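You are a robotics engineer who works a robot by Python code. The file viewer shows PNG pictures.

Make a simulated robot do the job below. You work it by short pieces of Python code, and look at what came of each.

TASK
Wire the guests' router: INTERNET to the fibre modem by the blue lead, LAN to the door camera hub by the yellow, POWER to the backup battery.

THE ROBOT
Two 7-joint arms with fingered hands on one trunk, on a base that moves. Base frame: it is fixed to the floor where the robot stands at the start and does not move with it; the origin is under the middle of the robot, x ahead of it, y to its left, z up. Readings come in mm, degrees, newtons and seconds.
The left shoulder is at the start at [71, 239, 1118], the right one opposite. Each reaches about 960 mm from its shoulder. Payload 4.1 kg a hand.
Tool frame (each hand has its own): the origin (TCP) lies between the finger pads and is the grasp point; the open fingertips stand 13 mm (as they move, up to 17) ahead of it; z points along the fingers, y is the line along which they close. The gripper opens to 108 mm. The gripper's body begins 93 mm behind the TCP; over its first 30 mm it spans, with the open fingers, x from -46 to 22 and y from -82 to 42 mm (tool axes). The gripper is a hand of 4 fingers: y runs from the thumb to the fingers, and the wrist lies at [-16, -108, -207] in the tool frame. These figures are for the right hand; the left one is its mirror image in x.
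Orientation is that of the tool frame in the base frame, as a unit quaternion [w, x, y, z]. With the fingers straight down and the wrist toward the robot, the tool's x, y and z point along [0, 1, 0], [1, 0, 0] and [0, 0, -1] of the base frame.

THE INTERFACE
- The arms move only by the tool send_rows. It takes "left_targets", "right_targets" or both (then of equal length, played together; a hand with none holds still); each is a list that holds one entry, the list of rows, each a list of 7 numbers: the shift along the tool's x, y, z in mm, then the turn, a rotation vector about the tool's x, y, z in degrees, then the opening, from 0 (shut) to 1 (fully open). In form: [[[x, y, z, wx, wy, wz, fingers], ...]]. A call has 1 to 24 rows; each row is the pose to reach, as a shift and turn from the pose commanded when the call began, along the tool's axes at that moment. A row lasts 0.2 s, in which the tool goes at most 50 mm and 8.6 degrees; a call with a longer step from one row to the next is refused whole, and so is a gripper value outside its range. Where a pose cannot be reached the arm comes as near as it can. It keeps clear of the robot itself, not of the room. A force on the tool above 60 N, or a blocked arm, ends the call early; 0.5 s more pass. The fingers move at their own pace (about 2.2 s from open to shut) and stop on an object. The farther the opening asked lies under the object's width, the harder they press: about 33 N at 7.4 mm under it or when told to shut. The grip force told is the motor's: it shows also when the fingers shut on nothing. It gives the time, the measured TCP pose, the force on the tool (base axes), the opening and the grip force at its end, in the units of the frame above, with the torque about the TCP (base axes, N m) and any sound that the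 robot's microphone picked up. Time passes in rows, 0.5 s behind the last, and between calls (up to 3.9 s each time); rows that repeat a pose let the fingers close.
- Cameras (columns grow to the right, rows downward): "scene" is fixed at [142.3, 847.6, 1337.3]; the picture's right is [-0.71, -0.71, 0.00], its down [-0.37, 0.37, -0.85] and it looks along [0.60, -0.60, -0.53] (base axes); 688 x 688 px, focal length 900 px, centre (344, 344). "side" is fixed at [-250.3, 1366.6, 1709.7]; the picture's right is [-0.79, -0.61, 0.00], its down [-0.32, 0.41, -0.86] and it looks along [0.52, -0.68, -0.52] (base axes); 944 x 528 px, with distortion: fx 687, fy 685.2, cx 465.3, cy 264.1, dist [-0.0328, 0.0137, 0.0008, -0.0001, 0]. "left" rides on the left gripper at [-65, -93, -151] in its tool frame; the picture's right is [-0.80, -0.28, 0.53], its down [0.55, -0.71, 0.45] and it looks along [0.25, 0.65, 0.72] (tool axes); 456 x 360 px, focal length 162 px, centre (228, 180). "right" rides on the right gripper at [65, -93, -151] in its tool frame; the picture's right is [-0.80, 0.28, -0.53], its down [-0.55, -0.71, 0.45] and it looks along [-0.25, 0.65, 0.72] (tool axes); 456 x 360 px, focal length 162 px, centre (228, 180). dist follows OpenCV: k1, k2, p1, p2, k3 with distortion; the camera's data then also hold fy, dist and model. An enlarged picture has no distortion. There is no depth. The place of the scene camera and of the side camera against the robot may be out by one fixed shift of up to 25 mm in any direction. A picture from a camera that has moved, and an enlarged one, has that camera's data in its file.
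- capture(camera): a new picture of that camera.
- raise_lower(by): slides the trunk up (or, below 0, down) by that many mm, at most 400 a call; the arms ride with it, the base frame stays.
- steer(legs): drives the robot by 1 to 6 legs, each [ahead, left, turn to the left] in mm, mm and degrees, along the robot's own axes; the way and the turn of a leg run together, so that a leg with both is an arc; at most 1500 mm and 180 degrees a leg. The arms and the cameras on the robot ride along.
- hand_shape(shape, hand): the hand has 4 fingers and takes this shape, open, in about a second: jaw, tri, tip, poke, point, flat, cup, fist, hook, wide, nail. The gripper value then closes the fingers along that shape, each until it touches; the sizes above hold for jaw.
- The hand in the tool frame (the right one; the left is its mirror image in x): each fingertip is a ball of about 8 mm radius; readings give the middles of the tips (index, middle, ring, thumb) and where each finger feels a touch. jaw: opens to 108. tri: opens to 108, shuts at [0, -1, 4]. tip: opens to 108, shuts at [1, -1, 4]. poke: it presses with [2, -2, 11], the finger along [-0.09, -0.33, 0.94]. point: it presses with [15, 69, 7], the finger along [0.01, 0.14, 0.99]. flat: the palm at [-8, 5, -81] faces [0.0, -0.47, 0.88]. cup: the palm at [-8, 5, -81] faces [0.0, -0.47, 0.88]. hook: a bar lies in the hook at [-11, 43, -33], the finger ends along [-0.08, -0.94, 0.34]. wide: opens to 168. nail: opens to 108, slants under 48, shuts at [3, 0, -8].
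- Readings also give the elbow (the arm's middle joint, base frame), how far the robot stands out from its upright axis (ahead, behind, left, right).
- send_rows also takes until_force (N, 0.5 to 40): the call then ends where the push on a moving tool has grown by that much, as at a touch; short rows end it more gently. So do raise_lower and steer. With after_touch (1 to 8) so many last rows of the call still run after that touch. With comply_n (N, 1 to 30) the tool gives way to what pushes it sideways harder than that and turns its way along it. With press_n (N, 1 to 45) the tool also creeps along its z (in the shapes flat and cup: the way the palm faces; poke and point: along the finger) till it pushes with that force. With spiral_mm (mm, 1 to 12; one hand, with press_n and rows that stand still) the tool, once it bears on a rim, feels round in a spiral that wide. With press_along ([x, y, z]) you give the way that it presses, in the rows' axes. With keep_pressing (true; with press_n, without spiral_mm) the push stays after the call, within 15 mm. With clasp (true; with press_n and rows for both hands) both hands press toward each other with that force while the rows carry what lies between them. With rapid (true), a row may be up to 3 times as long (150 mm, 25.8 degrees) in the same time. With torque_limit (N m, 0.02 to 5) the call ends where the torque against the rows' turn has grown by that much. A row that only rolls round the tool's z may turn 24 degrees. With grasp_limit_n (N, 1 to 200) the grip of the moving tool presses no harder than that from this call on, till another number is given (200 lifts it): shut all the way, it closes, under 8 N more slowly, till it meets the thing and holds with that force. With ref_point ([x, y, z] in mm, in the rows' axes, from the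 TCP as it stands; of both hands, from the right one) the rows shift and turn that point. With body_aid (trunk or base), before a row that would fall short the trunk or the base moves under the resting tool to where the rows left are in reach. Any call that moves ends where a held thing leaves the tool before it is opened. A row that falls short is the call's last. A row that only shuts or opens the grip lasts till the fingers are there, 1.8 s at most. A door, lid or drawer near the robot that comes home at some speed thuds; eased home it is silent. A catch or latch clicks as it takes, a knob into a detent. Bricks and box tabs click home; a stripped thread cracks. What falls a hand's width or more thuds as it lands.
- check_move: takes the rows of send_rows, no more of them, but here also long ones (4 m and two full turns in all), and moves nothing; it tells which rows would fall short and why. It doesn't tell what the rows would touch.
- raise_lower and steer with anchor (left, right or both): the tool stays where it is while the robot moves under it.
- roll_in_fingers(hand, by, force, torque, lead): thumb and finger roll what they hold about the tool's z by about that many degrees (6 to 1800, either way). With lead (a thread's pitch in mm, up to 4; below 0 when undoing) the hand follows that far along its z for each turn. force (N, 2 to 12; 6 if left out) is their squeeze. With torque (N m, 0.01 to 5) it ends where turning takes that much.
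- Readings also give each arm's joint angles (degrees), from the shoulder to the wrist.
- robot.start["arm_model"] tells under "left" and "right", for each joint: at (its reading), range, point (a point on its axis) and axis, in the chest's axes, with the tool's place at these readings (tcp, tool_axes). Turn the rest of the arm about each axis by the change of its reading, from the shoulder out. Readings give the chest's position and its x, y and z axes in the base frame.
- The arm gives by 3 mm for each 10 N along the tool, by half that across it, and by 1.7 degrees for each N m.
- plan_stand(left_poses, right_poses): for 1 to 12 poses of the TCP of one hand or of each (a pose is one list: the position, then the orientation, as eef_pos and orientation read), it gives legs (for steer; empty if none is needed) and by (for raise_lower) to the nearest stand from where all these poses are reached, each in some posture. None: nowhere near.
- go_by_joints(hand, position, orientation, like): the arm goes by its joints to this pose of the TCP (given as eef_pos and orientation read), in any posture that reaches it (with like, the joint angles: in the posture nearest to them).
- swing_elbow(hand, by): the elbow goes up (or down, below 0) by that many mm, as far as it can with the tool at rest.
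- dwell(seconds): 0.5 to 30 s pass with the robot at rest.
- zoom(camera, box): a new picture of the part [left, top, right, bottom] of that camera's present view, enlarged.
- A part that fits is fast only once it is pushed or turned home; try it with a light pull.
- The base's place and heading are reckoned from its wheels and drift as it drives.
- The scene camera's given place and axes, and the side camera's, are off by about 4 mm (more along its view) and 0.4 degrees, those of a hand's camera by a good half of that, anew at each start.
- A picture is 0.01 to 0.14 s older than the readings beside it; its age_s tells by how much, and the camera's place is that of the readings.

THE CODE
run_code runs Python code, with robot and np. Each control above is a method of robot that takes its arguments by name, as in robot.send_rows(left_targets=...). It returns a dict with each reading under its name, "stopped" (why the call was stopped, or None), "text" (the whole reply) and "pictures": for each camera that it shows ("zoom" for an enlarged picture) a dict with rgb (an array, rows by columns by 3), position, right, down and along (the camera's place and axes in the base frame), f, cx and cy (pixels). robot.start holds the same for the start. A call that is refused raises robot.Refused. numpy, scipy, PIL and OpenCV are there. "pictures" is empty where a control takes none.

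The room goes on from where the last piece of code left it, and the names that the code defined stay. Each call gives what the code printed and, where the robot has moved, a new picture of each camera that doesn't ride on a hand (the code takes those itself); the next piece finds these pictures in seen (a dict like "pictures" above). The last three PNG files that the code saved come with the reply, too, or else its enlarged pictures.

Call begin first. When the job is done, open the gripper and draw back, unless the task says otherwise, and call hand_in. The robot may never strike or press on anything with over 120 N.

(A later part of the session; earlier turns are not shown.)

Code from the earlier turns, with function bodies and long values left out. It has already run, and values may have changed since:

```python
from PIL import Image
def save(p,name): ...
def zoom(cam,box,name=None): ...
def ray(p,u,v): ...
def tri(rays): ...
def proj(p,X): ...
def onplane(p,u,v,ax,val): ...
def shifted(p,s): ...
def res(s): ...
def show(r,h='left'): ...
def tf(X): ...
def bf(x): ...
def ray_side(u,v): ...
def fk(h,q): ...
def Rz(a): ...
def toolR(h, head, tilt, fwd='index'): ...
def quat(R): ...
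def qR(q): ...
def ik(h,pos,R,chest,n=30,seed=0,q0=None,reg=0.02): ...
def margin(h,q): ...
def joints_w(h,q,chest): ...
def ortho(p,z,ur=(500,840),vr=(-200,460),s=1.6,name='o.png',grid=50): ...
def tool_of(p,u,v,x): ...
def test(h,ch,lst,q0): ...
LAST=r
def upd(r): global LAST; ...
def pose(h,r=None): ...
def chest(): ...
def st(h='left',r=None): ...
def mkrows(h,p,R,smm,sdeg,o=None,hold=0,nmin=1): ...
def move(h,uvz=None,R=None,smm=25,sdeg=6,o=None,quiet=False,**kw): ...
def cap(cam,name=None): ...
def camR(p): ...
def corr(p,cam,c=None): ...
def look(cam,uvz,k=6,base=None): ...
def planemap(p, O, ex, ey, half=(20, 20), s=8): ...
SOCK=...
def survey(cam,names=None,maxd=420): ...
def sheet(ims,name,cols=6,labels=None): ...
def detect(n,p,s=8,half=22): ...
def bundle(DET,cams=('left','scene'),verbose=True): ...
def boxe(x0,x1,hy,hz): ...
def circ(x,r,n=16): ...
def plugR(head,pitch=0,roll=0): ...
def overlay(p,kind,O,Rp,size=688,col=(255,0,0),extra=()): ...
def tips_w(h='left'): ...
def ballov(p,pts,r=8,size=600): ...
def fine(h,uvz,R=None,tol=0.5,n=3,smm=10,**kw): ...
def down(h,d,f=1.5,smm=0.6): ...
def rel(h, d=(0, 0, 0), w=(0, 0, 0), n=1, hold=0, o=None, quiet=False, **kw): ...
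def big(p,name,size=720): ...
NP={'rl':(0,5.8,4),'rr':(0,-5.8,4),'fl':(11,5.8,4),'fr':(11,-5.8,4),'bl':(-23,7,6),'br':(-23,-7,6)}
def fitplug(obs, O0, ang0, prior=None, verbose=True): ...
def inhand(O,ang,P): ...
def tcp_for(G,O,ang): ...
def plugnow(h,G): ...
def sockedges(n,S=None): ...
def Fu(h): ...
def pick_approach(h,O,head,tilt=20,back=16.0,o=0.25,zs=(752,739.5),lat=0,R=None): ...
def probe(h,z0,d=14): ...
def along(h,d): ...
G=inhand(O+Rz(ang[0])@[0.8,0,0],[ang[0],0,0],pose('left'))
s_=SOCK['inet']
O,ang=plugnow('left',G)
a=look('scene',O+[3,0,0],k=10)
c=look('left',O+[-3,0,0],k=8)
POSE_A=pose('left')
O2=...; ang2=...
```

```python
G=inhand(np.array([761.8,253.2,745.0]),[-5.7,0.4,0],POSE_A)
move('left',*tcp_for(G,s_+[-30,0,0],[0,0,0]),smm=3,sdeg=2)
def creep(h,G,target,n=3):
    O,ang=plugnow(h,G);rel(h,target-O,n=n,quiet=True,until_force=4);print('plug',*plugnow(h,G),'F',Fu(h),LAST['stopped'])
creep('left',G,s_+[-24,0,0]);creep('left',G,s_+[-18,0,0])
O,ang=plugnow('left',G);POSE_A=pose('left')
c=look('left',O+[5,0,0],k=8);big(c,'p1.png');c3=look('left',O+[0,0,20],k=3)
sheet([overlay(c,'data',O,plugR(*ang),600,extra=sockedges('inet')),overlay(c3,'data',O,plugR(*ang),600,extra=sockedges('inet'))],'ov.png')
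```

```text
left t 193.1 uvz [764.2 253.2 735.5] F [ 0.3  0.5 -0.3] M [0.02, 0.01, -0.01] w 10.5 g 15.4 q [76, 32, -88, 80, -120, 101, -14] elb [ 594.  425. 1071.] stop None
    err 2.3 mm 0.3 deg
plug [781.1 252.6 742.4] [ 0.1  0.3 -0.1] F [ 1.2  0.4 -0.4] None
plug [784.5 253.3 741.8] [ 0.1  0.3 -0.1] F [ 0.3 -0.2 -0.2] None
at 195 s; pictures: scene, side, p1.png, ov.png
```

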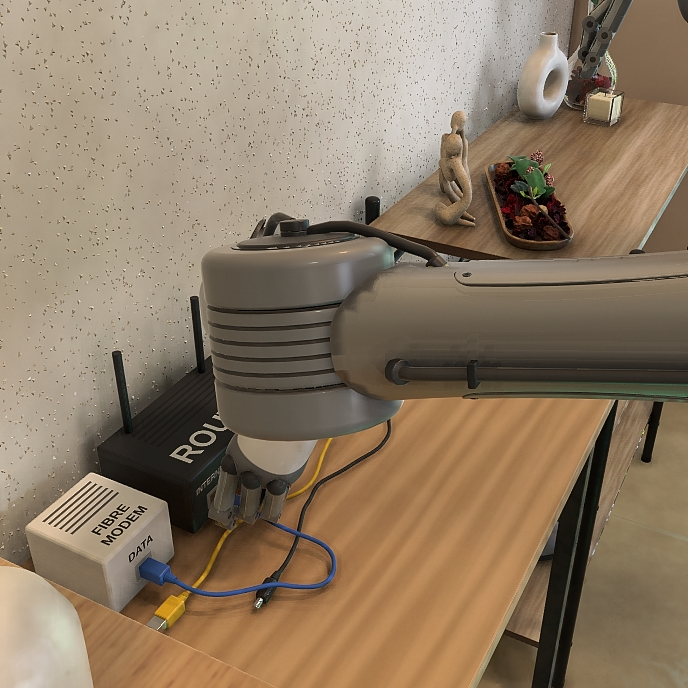

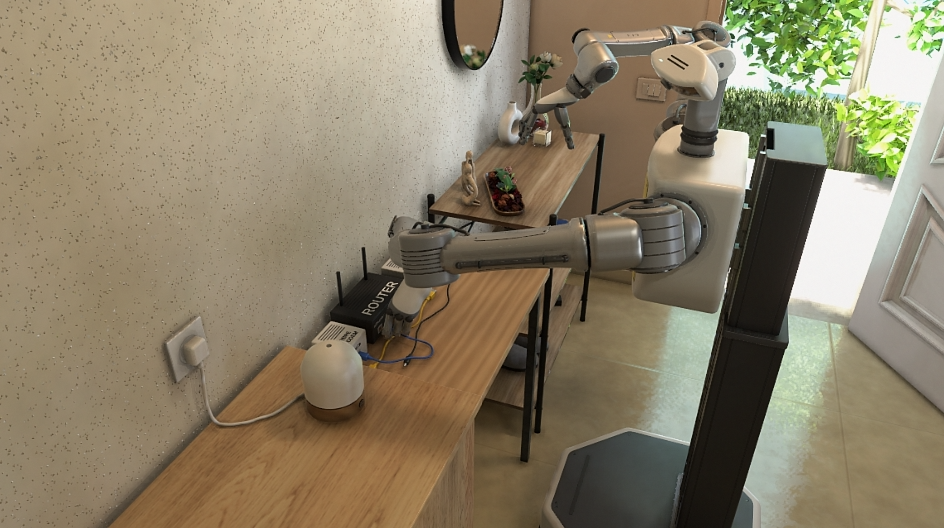

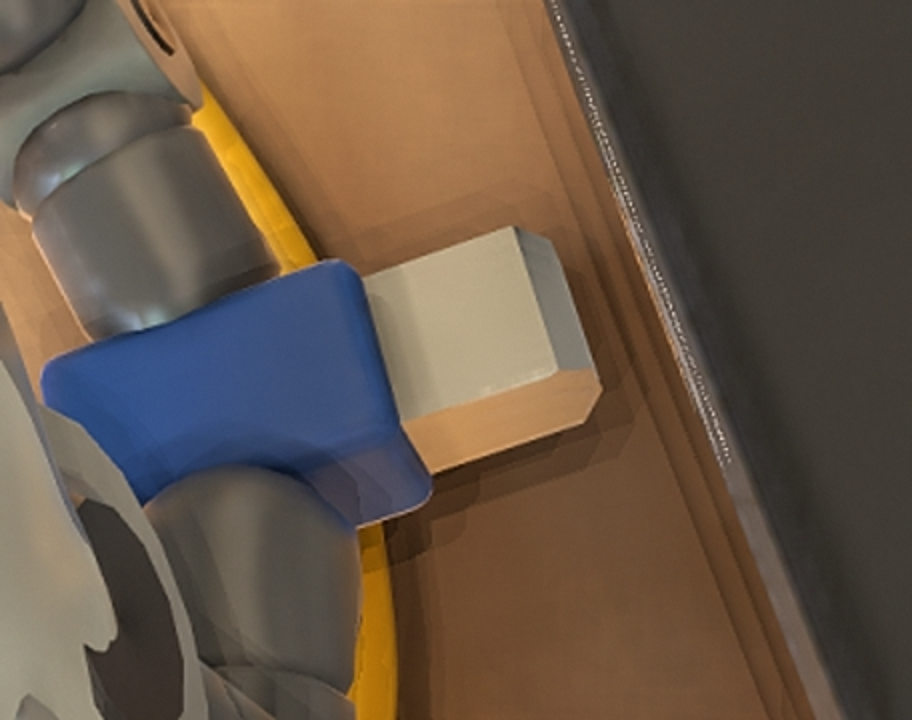

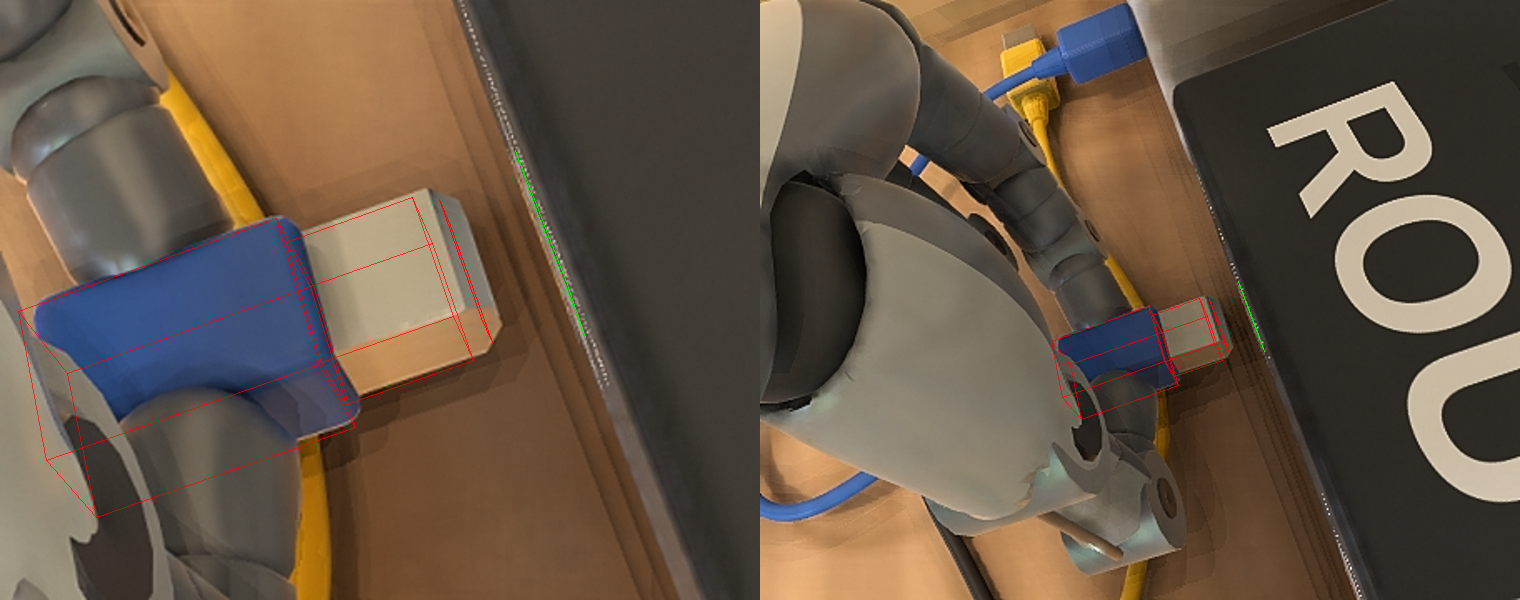

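```python
O,ang=fitplug([(c,2,dict(rl=(363,278),fl=(515,226),fr=(559,373),rr=(401,423),bl=(36,366),frb=(584,423)))],O,ang,prior=[2,1,.5,2,2,2])
G=inhand(O,ang,POSE_A)
creep('left',G,s_+[-15.5,0,0])
r=rel('left',(7,0,0),n=12,until_force=3);print(plugnow('left',G))
O,ang=plugnow('left',G)
c=look('left',O+[3,0,0],k=7)
sheet([overlay(c,'data',O,plugR(*ang),600,extra=sockedges('inet'))],'ov.png')
```

```text
O [785.9 253.6 741.9] head,pitch,roll [-0.6  0.7  0. ] sd [0.1 0.3 0.4 0.6 1.1 1.2] res [-0.7  0.6 -0.9  0.2  0.5 -0.8  0.4  0.7  0.8 -1.1  0.2  0.2  0.7  0.3
  0.3 -0.4  0.2  0. ]
plug [789.7 254.2 741. ] [-0.6  0.7  0. ] F [-0.3  0.1  0.5] None
left t 198.8 uvz [780.3 252.1 736.3] F [-2.7 -0.   0.7] M [0.0, 0.0, 0.01] w 11.1 g 24.8 q [76, 31, -88, 76, -120, 100, -16] elb [ 597.  416. 1073.] stop stopped in row 10 (left hand): the force on the tool changed by as much as was asked; the commanded pose now lies on the row's line, as far along as the tool got
   touch [[-0.3, 9.8, -6.2], None, None, [-0.9, -5.8, -7.7]] ["left joints allow a turn about the tool's z of: [220.0, -240.0]", "stopped in row 10 (left hand): the force on the tool changed by as much as was asked; the commanded pose now lies on the row's line, as far along as the tool got"]
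(array([793.9, 254. , 740.8]), array([-0.6,  0.8,  0. ]))
at 199 s; pictures: scene, side, ov.png
```

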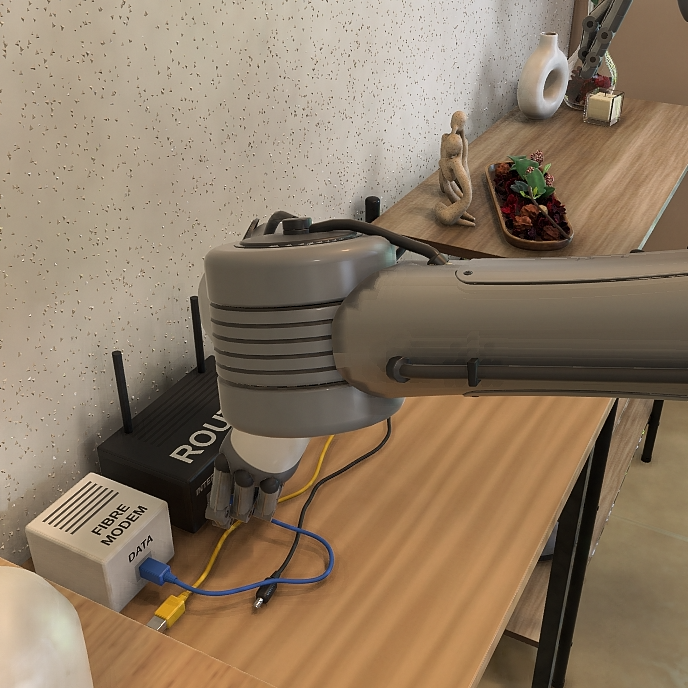

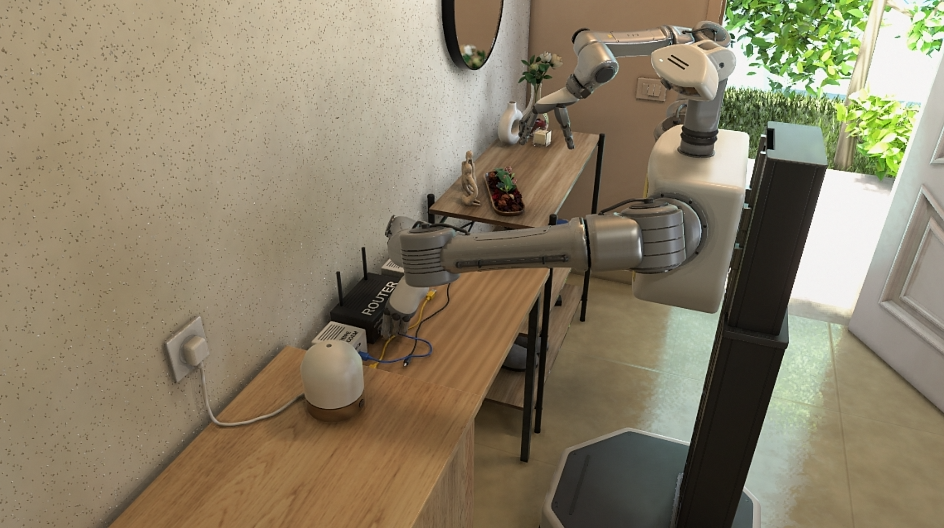

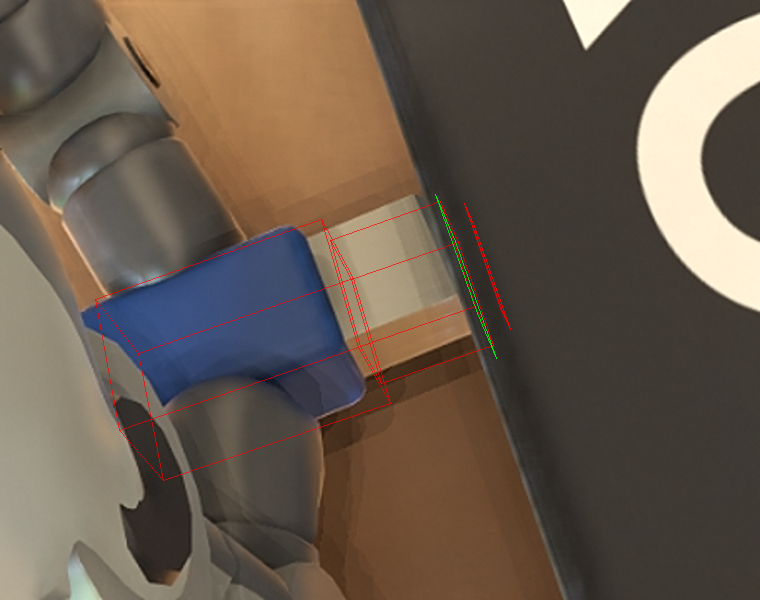

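```python
r=rel('left',(-3,0,0),n=2,quiet=True)
r=rel('left',(0,-1.3,-0.3),n=2,hold=1);print(plugnow('left',G))
r=rel('left',(8,0,0),n=12,until_force=3.5);print(plugnow('left',G))
O,ang=plugnow('left',G)
c=look('left',O+[3,0,0],k=7)
sheet([overlay(c,'data',O,plugR(*ang),600,extra=sockedges('inet'))],'ov.png')
```

```text
left t 200.8 uvz [777.3 251.  734.4] F [ 0.7 -0.  -0.7] M [-0.01, 0.01, -0.01] w 10.1 g 15.1 q [76, 30, -88, 76, -120, 100, -16] elb [ 595.  417. 1075.] stop None
   touch [[-2.4, 9.3, -7.5], None, None, [0.1, -5.7, -7.8]] ["left joints allow a turn about the tool's z of: [220.0, -240.0]"]
(array([790.9, 253. , 738.9]), array([-0.3,  0.6, -0.1]))
left t 202.8 uvz [780.2 249.8 735.4] F [-2.9 -0.3  0. ] M [0.0, -0.05, 0.02] w 9.8 g 19.8 q [76, 30, -88, 75, -120, 100, -16] elb [ 592.  414. 1073.] stop stopped in row 8 (left hand): the force on the tool changed by as much as was asked; the commanded pose now lies on the row's line, as far along as the tool got
   touch [[-1.7, 8.5, -7.9], None, None, [-0.7, -6.4, -9.0]] ["left joints allow a turn about the tool's z of: [220.0, -240.0]", "stopped in row 8 (left hand): the force on the tool changed by as much as was asked; the commanded pose now lies on the row's line, as far along as the tool got"]
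(array([793.8, 251.8, 739.9]), array([-0.3,  0.6, -0.1]))
at 203 s; pictures: scene, side, ov.png
```

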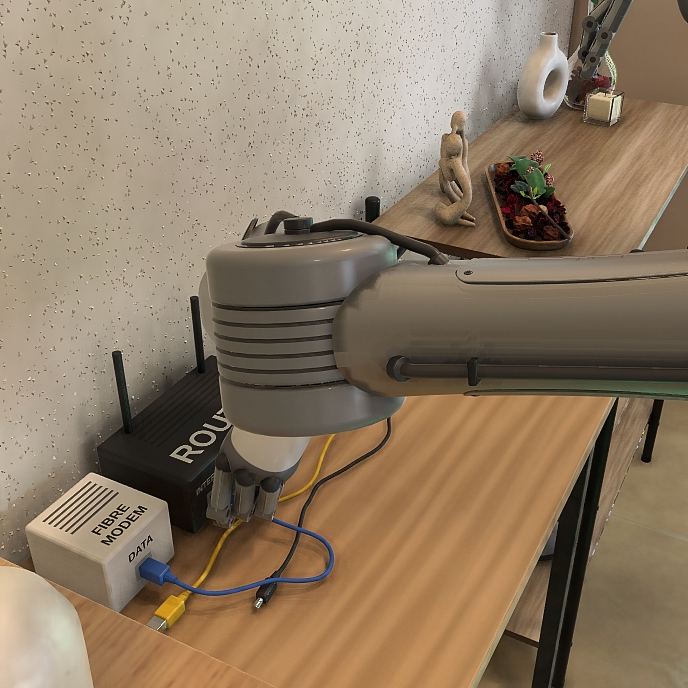

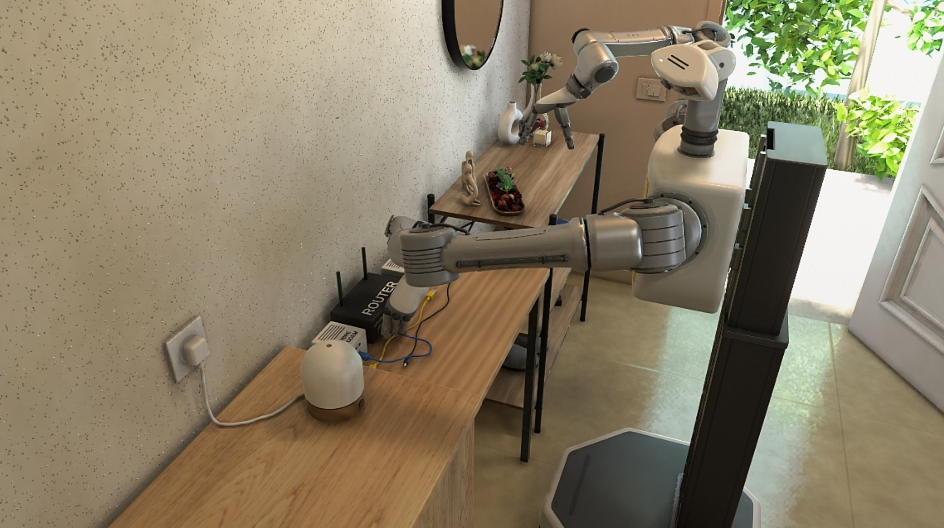

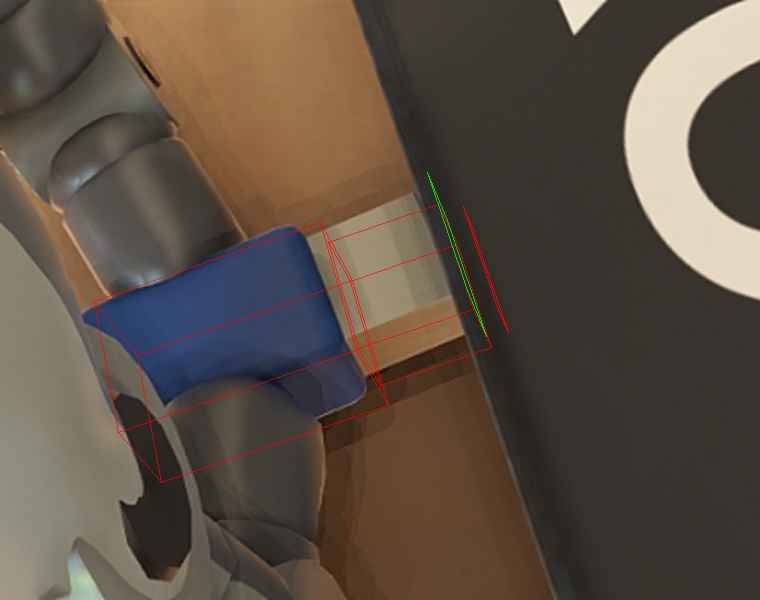

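```python
r=rel('left',hold=5,press_n=10,press_along=along('left',[1,0,0]),spiral_mm=3.5);print(plugnow('left',G))
O,ang=plugnow('left',G)
c=look('left',O+[3,0,0],k=7)
sheet([overlay(c,'data',O,plugR(*ang),600,extra=sockedges('inet'))],'ov.png')
```

```text
left t 214.2 uvz [787.  246.8 736.3] F [-4.3 -0.4 -0.7] M [0.05, -0.03, 0.0] w 9.4 g 32.8 q [77, 29, -88, 73, -120, 101, -16] elb [ 597.  406. 1074.] stop stopped in row 6 (left hand): it sank and bears again, or is held from two sides; the commanded pose is now the measured one
   touch [[-1.3, 9.0, -5.9], None, None, [-2.0, -5.5, -6.8]] ["left joints allow a turn about the tool's z of: [110.0, -240.0]", 'the left tool went since the first touch: [7.3, -1.4, 1.8]', 'stopped in row 6 (left hand): it sank and bears again, or is held from two sides; the commanded pose is now the measured one']
(array([800.5, 249.1, 741. ]), array([0.9, 1.3, 0.7]))
at 214 s; pictures: scene, side, ov.png
```

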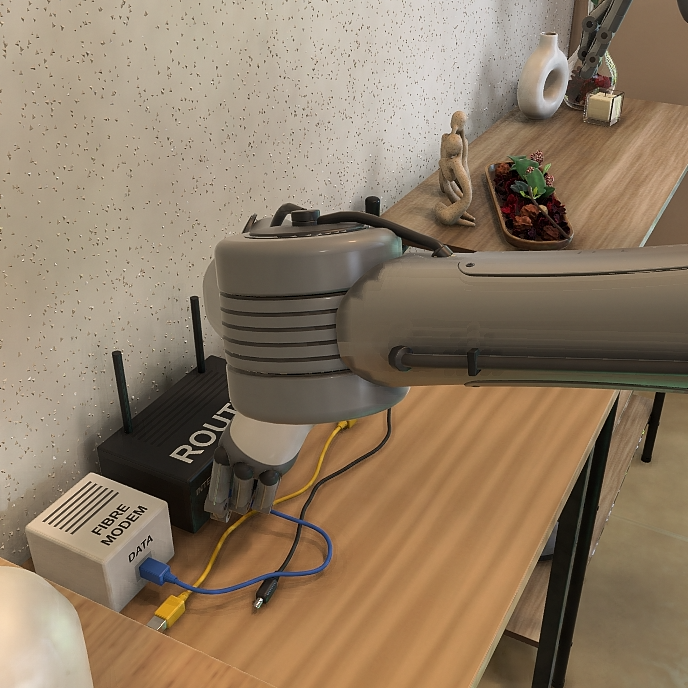

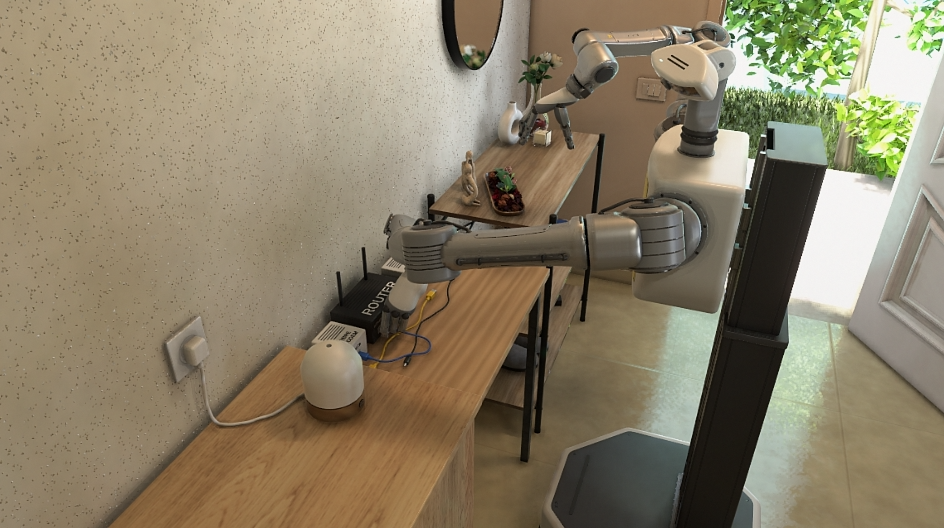

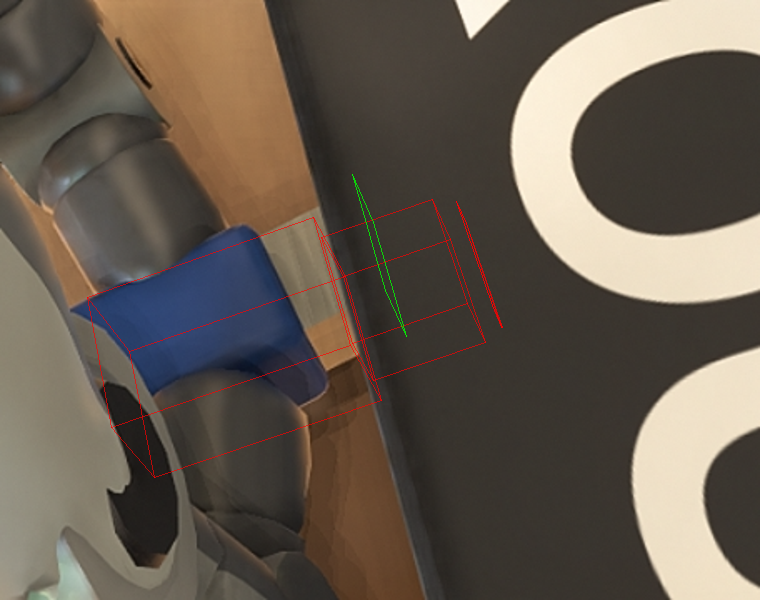

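```python
r=rel('left',(-8,0,0),n=6);r=rel('left',(-24,0,0),n=6)
O,ang=plugnow('left',G);POSE_A=pose('left');print(O,ang)
a=look('scene',O+[3,0,0],k=10);c=look('left',O+[-3,0,0],k=8)
save(a,'p2.png');big(c,'p1.png')
```

```text
left t 215.8 uvz [780.3 245.4 735.4] F [-0.1  0.6 -0.3] M [-0.02, -0.0, 0.01] w 11.0 g 15.0 q [77, 29, -88, 75, -120, 101, -15] elb [ 596.  409. 1072.] stop None
   touch [[-2.1, 8.5, -8.3], None, None, [-1.1, -5.7, -9.1]] ["left joints allow a turn about the tool's z of: [110.0, -240.0]"]
left t 217.5 uvz [755.6 247.2 736.4] F [ 0.2  0.1 -0.1] M [0.01, -0.04, 0.01] w 11.0 g 14.8 q [76, 30, -89, 80, -120, 103, -11] elb [ 595.  415. 1073.] stop None
   touch [[-2.2, 9.3, -8.1], None, None, [-1.3, -5.2, -8.8]] ["left joints allow a turn about the tool's z of: [220.0, -240.0]"]
[769.1 249.4 741.1] [0.9 1.4 0.7]
at 217 s; pictures: scene, side, p2.png, p1.png
```

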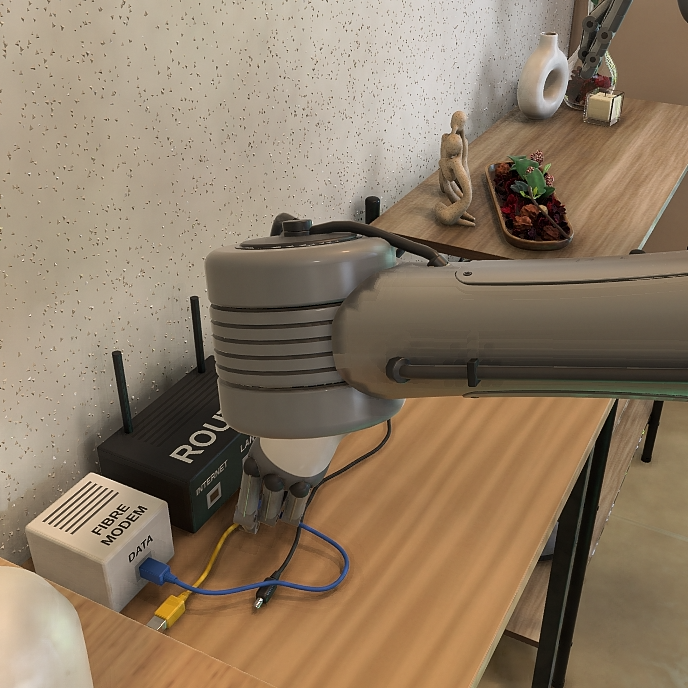

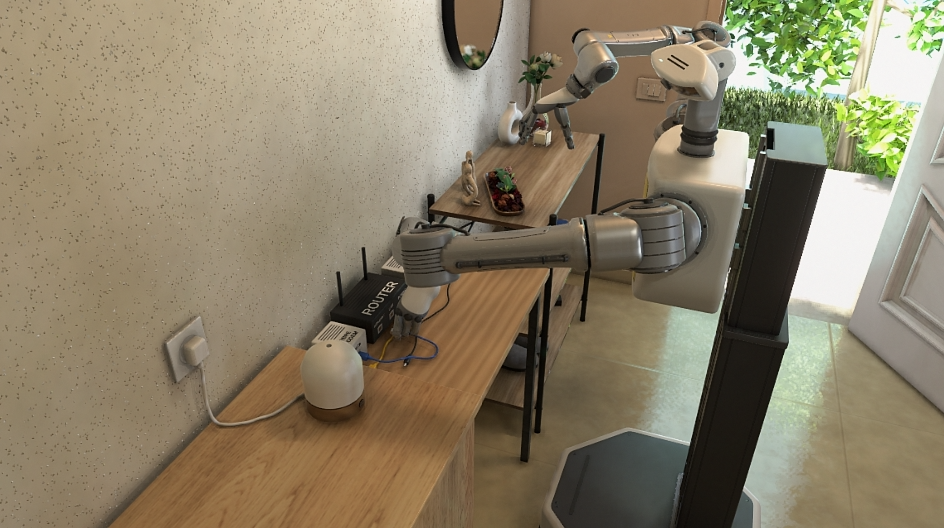

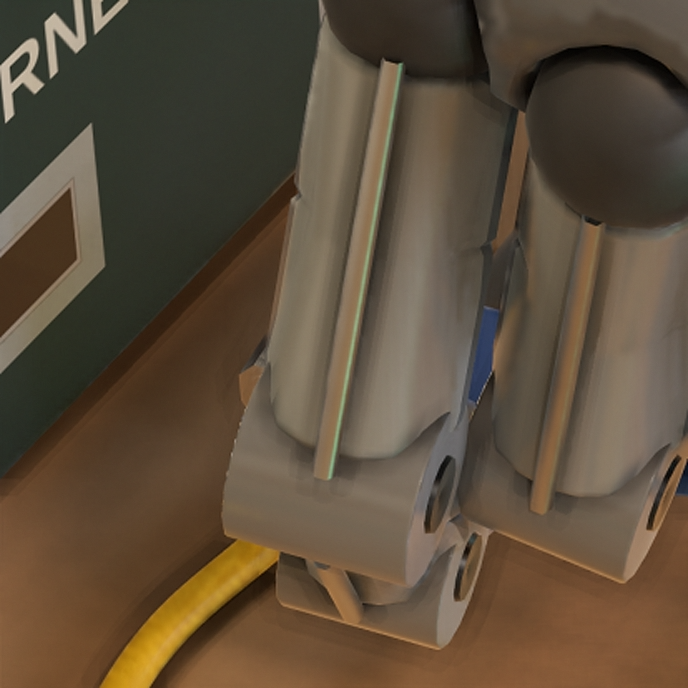

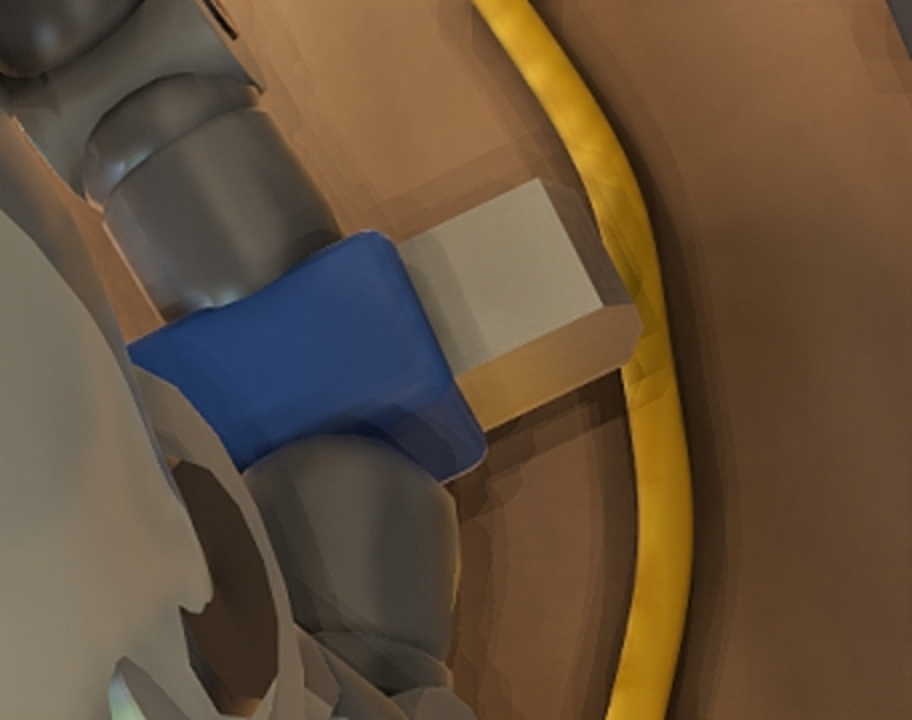

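```python
obs=[(c,2,dict(rl=(397,245),fl=(540,177),fr=(603,306),rr=(455,377),frb=(621,367)))]
O1,ang1=fitplug(obs,O,ang,prior=[5,2,2,15,15,10])
O2,ang2=fitplug(obs+[(a,1,{(13,5.5,2.2):(240,373),(13,5.5,-2.2):(244,402)})],O,ang,prior=[5,2,2,15,15,10])
sheet([overlay(a,'data',O2,plugR(*ang2),600),overlay(c,'data',O2,plugR(*ang2),600)],'ov.png')
```

```text
O [765.1 251.6 741.5] head,pitch,roll [ 8.9 -2.5 -0.8] sd [0.2 0.8 1.3 0.9 1.5 1.6] res [-0.7 -0.5 -0.4  0.8  0.4  0.7 -0.3 -0.5  1.  -0.3 -0.8  1.1  0.2  0.5
 -0.3 -0.2]
O [765.1 251.6 741.5] head,pitch,roll [ 8.6 -1.8 -1.6] sd [0.1 0.2 0.3 0.7 1.2 1.4] res [-0.5 -0.3 -0.3  0.8  0.2  0.4 -0.6 -0.6  1.4 -0.3 -0.1 -1.3  0.3  1.4
 -0.8  1.1  0.2  0.5 -0.2 -0.2]
at 217 s; pictures: ov.png
```

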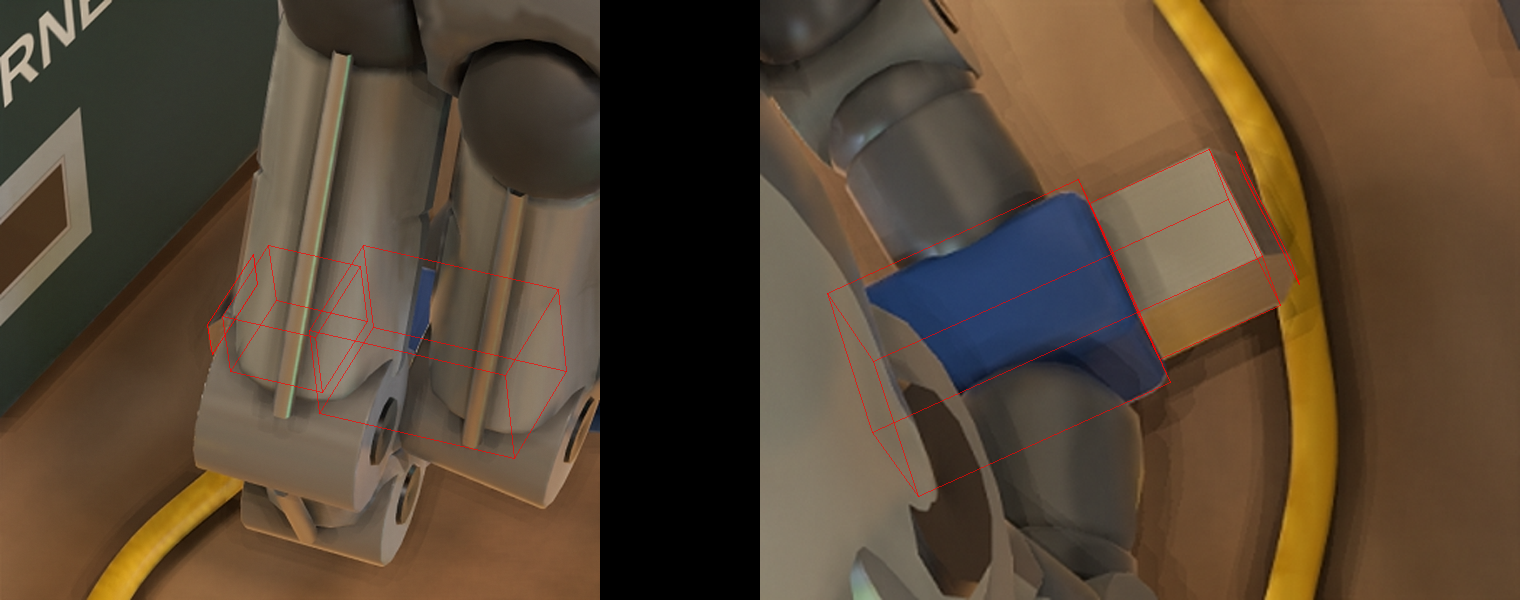

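```python
G=inhand(O2,ang2,POSE_A)
move('left',*tcp_for(G,s_+[-48,0,0],[0,0,0]),smm=3,sdeg=2)
creep('left',G,s_+[-44,0,0])
def sockray(h,n):
    p=look(h,SOCK[n]);uv=detect(n,p)
    if uv is None: print('no socket');return None,p
    o,d=ray(corr(p,h),*uv);o=tf(o);d=tf(d)
    X=o+d*(SOCK[n][2]-o[2])/d[2];print('socket seen at (z fixed)',X,'vs',SOCK[n]);return X,p
X,p=sockray('left','inet')
O,ang=plugnow('left',G);POSE_A=pose('left')
c=look('left',O+[0,0,0],k=8);big(c,'p1.png')
sheet([overlay(c,'data',O,plugR(*ang),600,extra=sockedges('inet')),overlay(p,'data',O,plugR(*ang),600,extra=sockedges('inet'))],'ov.png')
```

```text
left t 219.0 uvz [746.2 250.9 734.1] F [ 0.2 -0.9 -0.1] M [0.0, -0.02, 0.01] w 11.0 g 14.8 q [77, 32, -92, 87, -124, 101, -12] elb [ 594.  427. 1081.] stop None
    err 1.3 mm 0.1 deg
plug [760.1 253.5 740.9] [-0.  -0.1 -0. ] F [ 0.1 -0.1  0.7] None
socket seen at (z fixed) [804.1 253.8 740.8] vs [804.7 253.7 740.8]
at 220 s; pictures: scene, side, p1.png, ov.png
```

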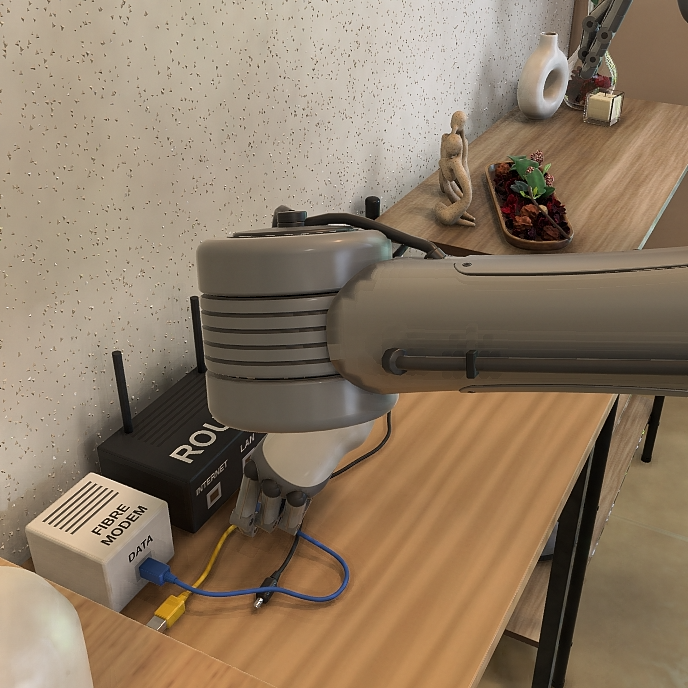

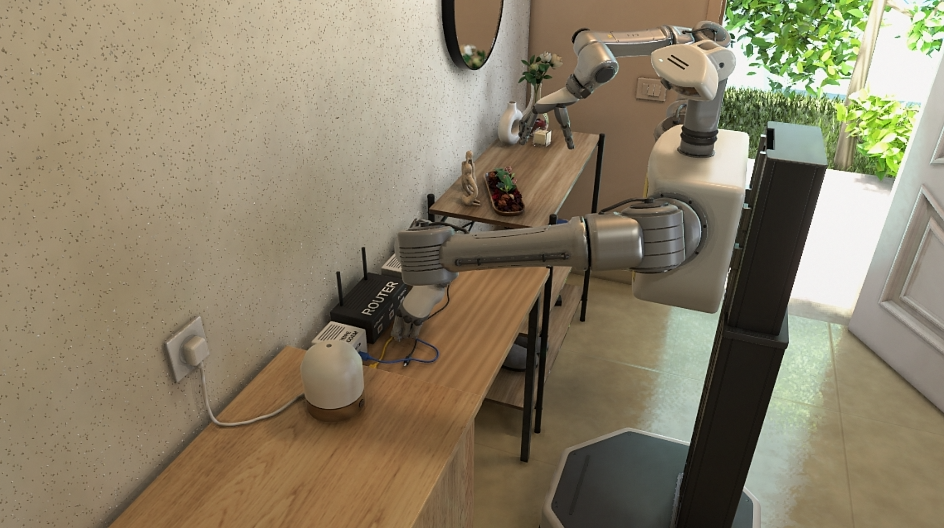

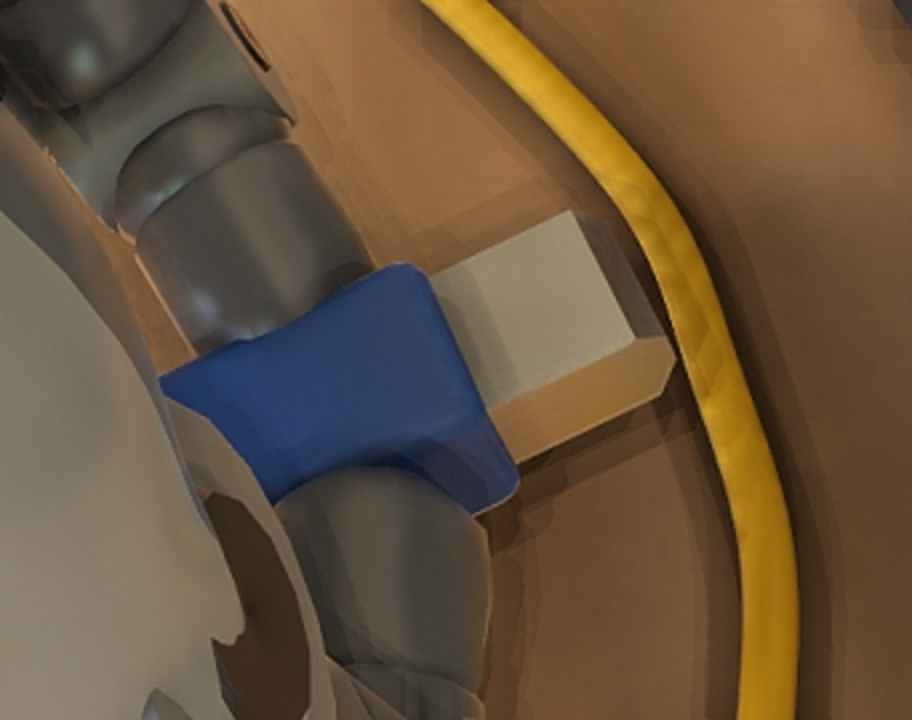

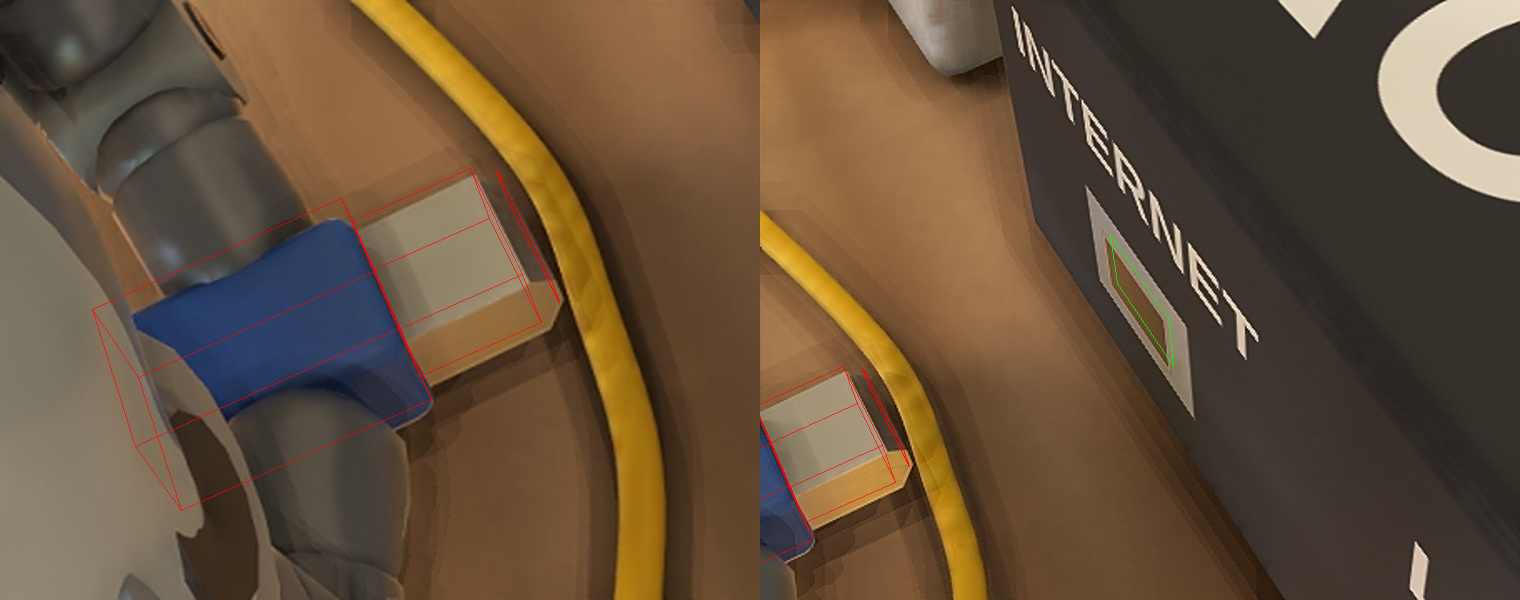

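```python
O,ang=fitplug([(c,2,dict(rl=(428,277),fl=(571,209),fr=(634,337),rr=(486,409),frb=(659,396)))],O,ang,prior=[2,1,.4,2,2,2])
G=inhand(O,ang,POSE_A)
creep('left',G,s_+[-24,0,0],n=6);creep('left',G,s_+[-16,0,0])
r=rel('left',(7,0,0),n=14,until_force=2.5);print(plugnow('left',G))
O,ang=plugnow('left',G)
c=look('left',O+[3,0,0],k=7)
sheet([overlay(c,'data',O,plugR(*ang),600,extra=sockedges('inet'))],'ov.png')
```

```text
O [760.3 252.5 740.9] head,pitch,roll [0.3 1.2 0.2] sd [0.1 0.3 0.4 0.8 1.2 1.2] res [ 0.2 -0.1 -0.2  0.5  0.2  0.3  0.  -0.6 -0.3 -0.3  0.1 -1.  -0.1  0.2
  0.6  0.1]
plug [782.  252.8 742.2] [0.3 1.2 0.2] F [ 0.3 -1.4 -0.7] None
plug [787.8 254.  740.9] [0.3 1.2 0.2] F [-0.7  0.6  0. ] None
left t 225.8 uvz [782.2 253.2 734.9] F [-2.2  0.1  0. ] M [0.01, -0.02, -0.01] w 11.1 g 19.6 q [78, 31, -91, 80, -124, 98, -17] elb [ 596.  417. 1080.] stop stopped in row 12 (left hand): the force on the tool changed by as much as was asked; the commanded pose now lies on the row's line, as far along as the tool got
   touch [[-2.2, 9.1, -6.9], None, None, [-1.6, -6.5, -7.7]] ["left joints allow a turn about the tool's z of: [90.0, -250.0]", "stopped in row 12 (left hand): the force on the tool changed by as much as was asked; the commanded pose now lies on the row's line, as far along as the tool got"]
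(array([792.3, 254.9, 740.4]), array([0.3, 1.2, 0.2]))
at 226 s; pictures: scene, side, ov.png
```

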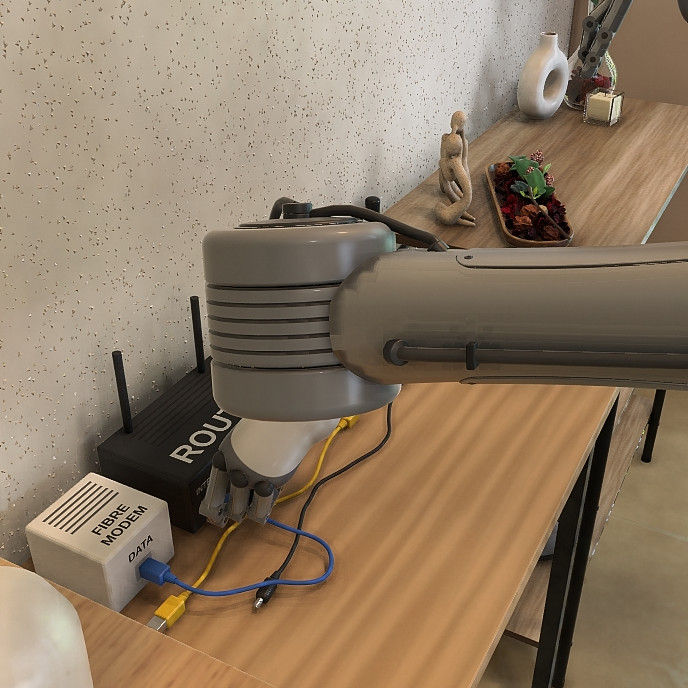

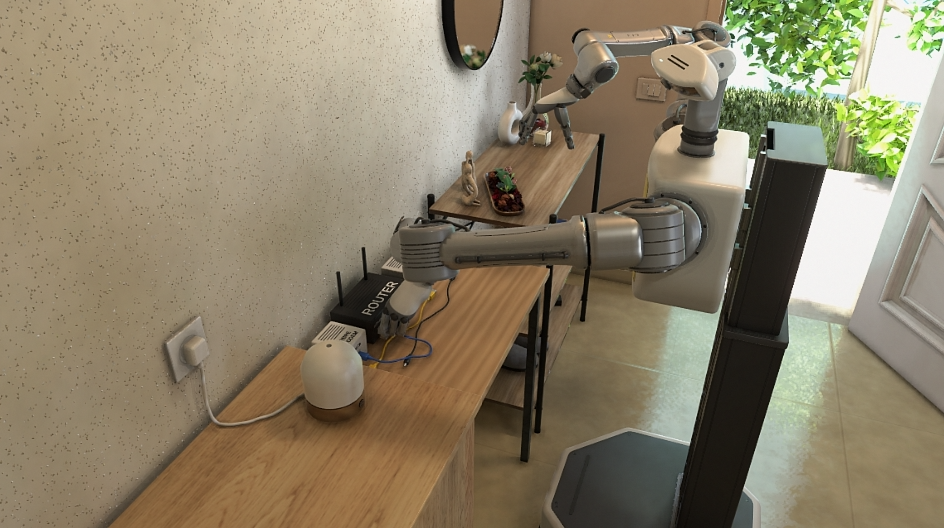

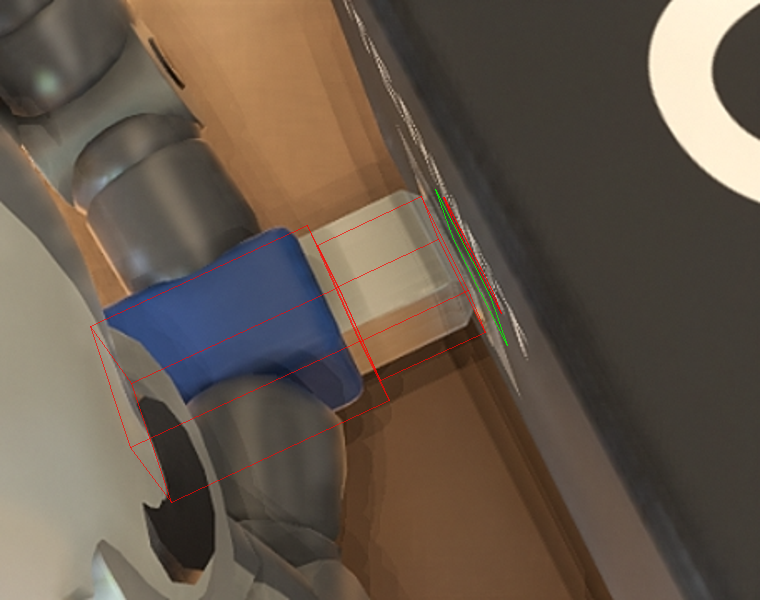

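```python
ims=[np.asarray(Image.fromarray(look('left',s_,k=14)['rgb']))]
for i in range(3):
    r=rel('left',(0,-0.8,0),n=4,hold=2,press_n=2.2,press_along=along('left',[1,0,0]),quiet=True);O,ang=plugnow('left',G);print(O,Fu('left'),r['stopped'])
    ims.append(look('left',s_-[4,0,0],k=10)['rgb'])
    if O[0]>794.5:break
sheet(ims,'ov.png',cols=2)
```

```text
[794.2 254.2 741.7] [-0.8  0.4 -0.8] None
[795.7 253.8 740.7] [-1.3  0.6 -0.5] None
at 229 s; pictures: scene, side, ov.png
```

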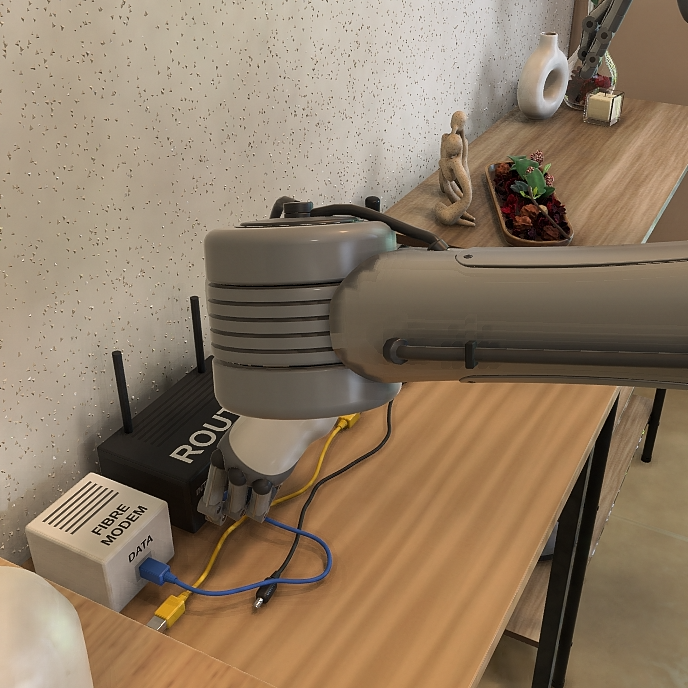

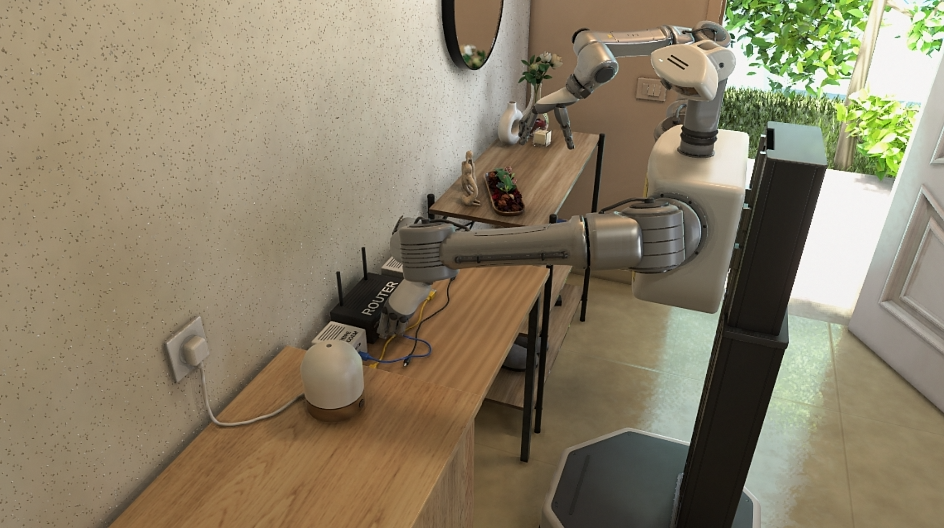

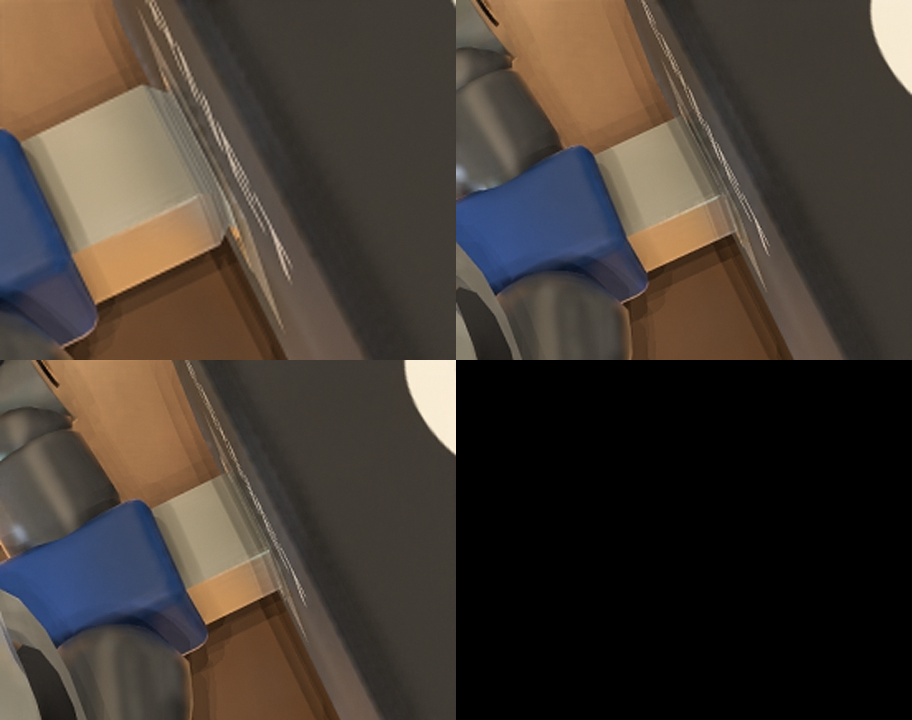

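```python
r=rel('left',(11,0,0),n=16,until_force=10);print(plugnow('left',G))
c=look('left',s_-[8,0,0],k=6);c3=look('left',s_+[-15,0,15],k=3)
sheet([c['rgb'],c3['rgb']],'ov.png')
```

```text
left t 232.4 uvz [789.8 251.2 733.6] F [-3.   1.1 -0.4] M [0.04, -0.01, 0.01] w 11.1 g 33.1 q [78, 30, -91, 78, -124, 98, -18] elb [ 599.  415. 1083.] stop stopped in row 13 (left hand): the force on the tool changed by as much as was asked; the commanded pose now lies on the row's line, as far along as the tool got
   touch [[-2.1, 8.9, -7.4], None, None, [-2.3, -6.3, -7.3]] ["left joints allow a turn about the tool's z of: [90.0, -250.0]", "stopped in row 13 (left hand): the force on the tool changed by as much as was asked; the commanded pose now lies on the row's line, as far along as the tool got"]
(array([799.9, 253. , 739.1]), array([0.4, 1.2, 0.3]))
at 232 s; pictures: scene, side, ov.png
```

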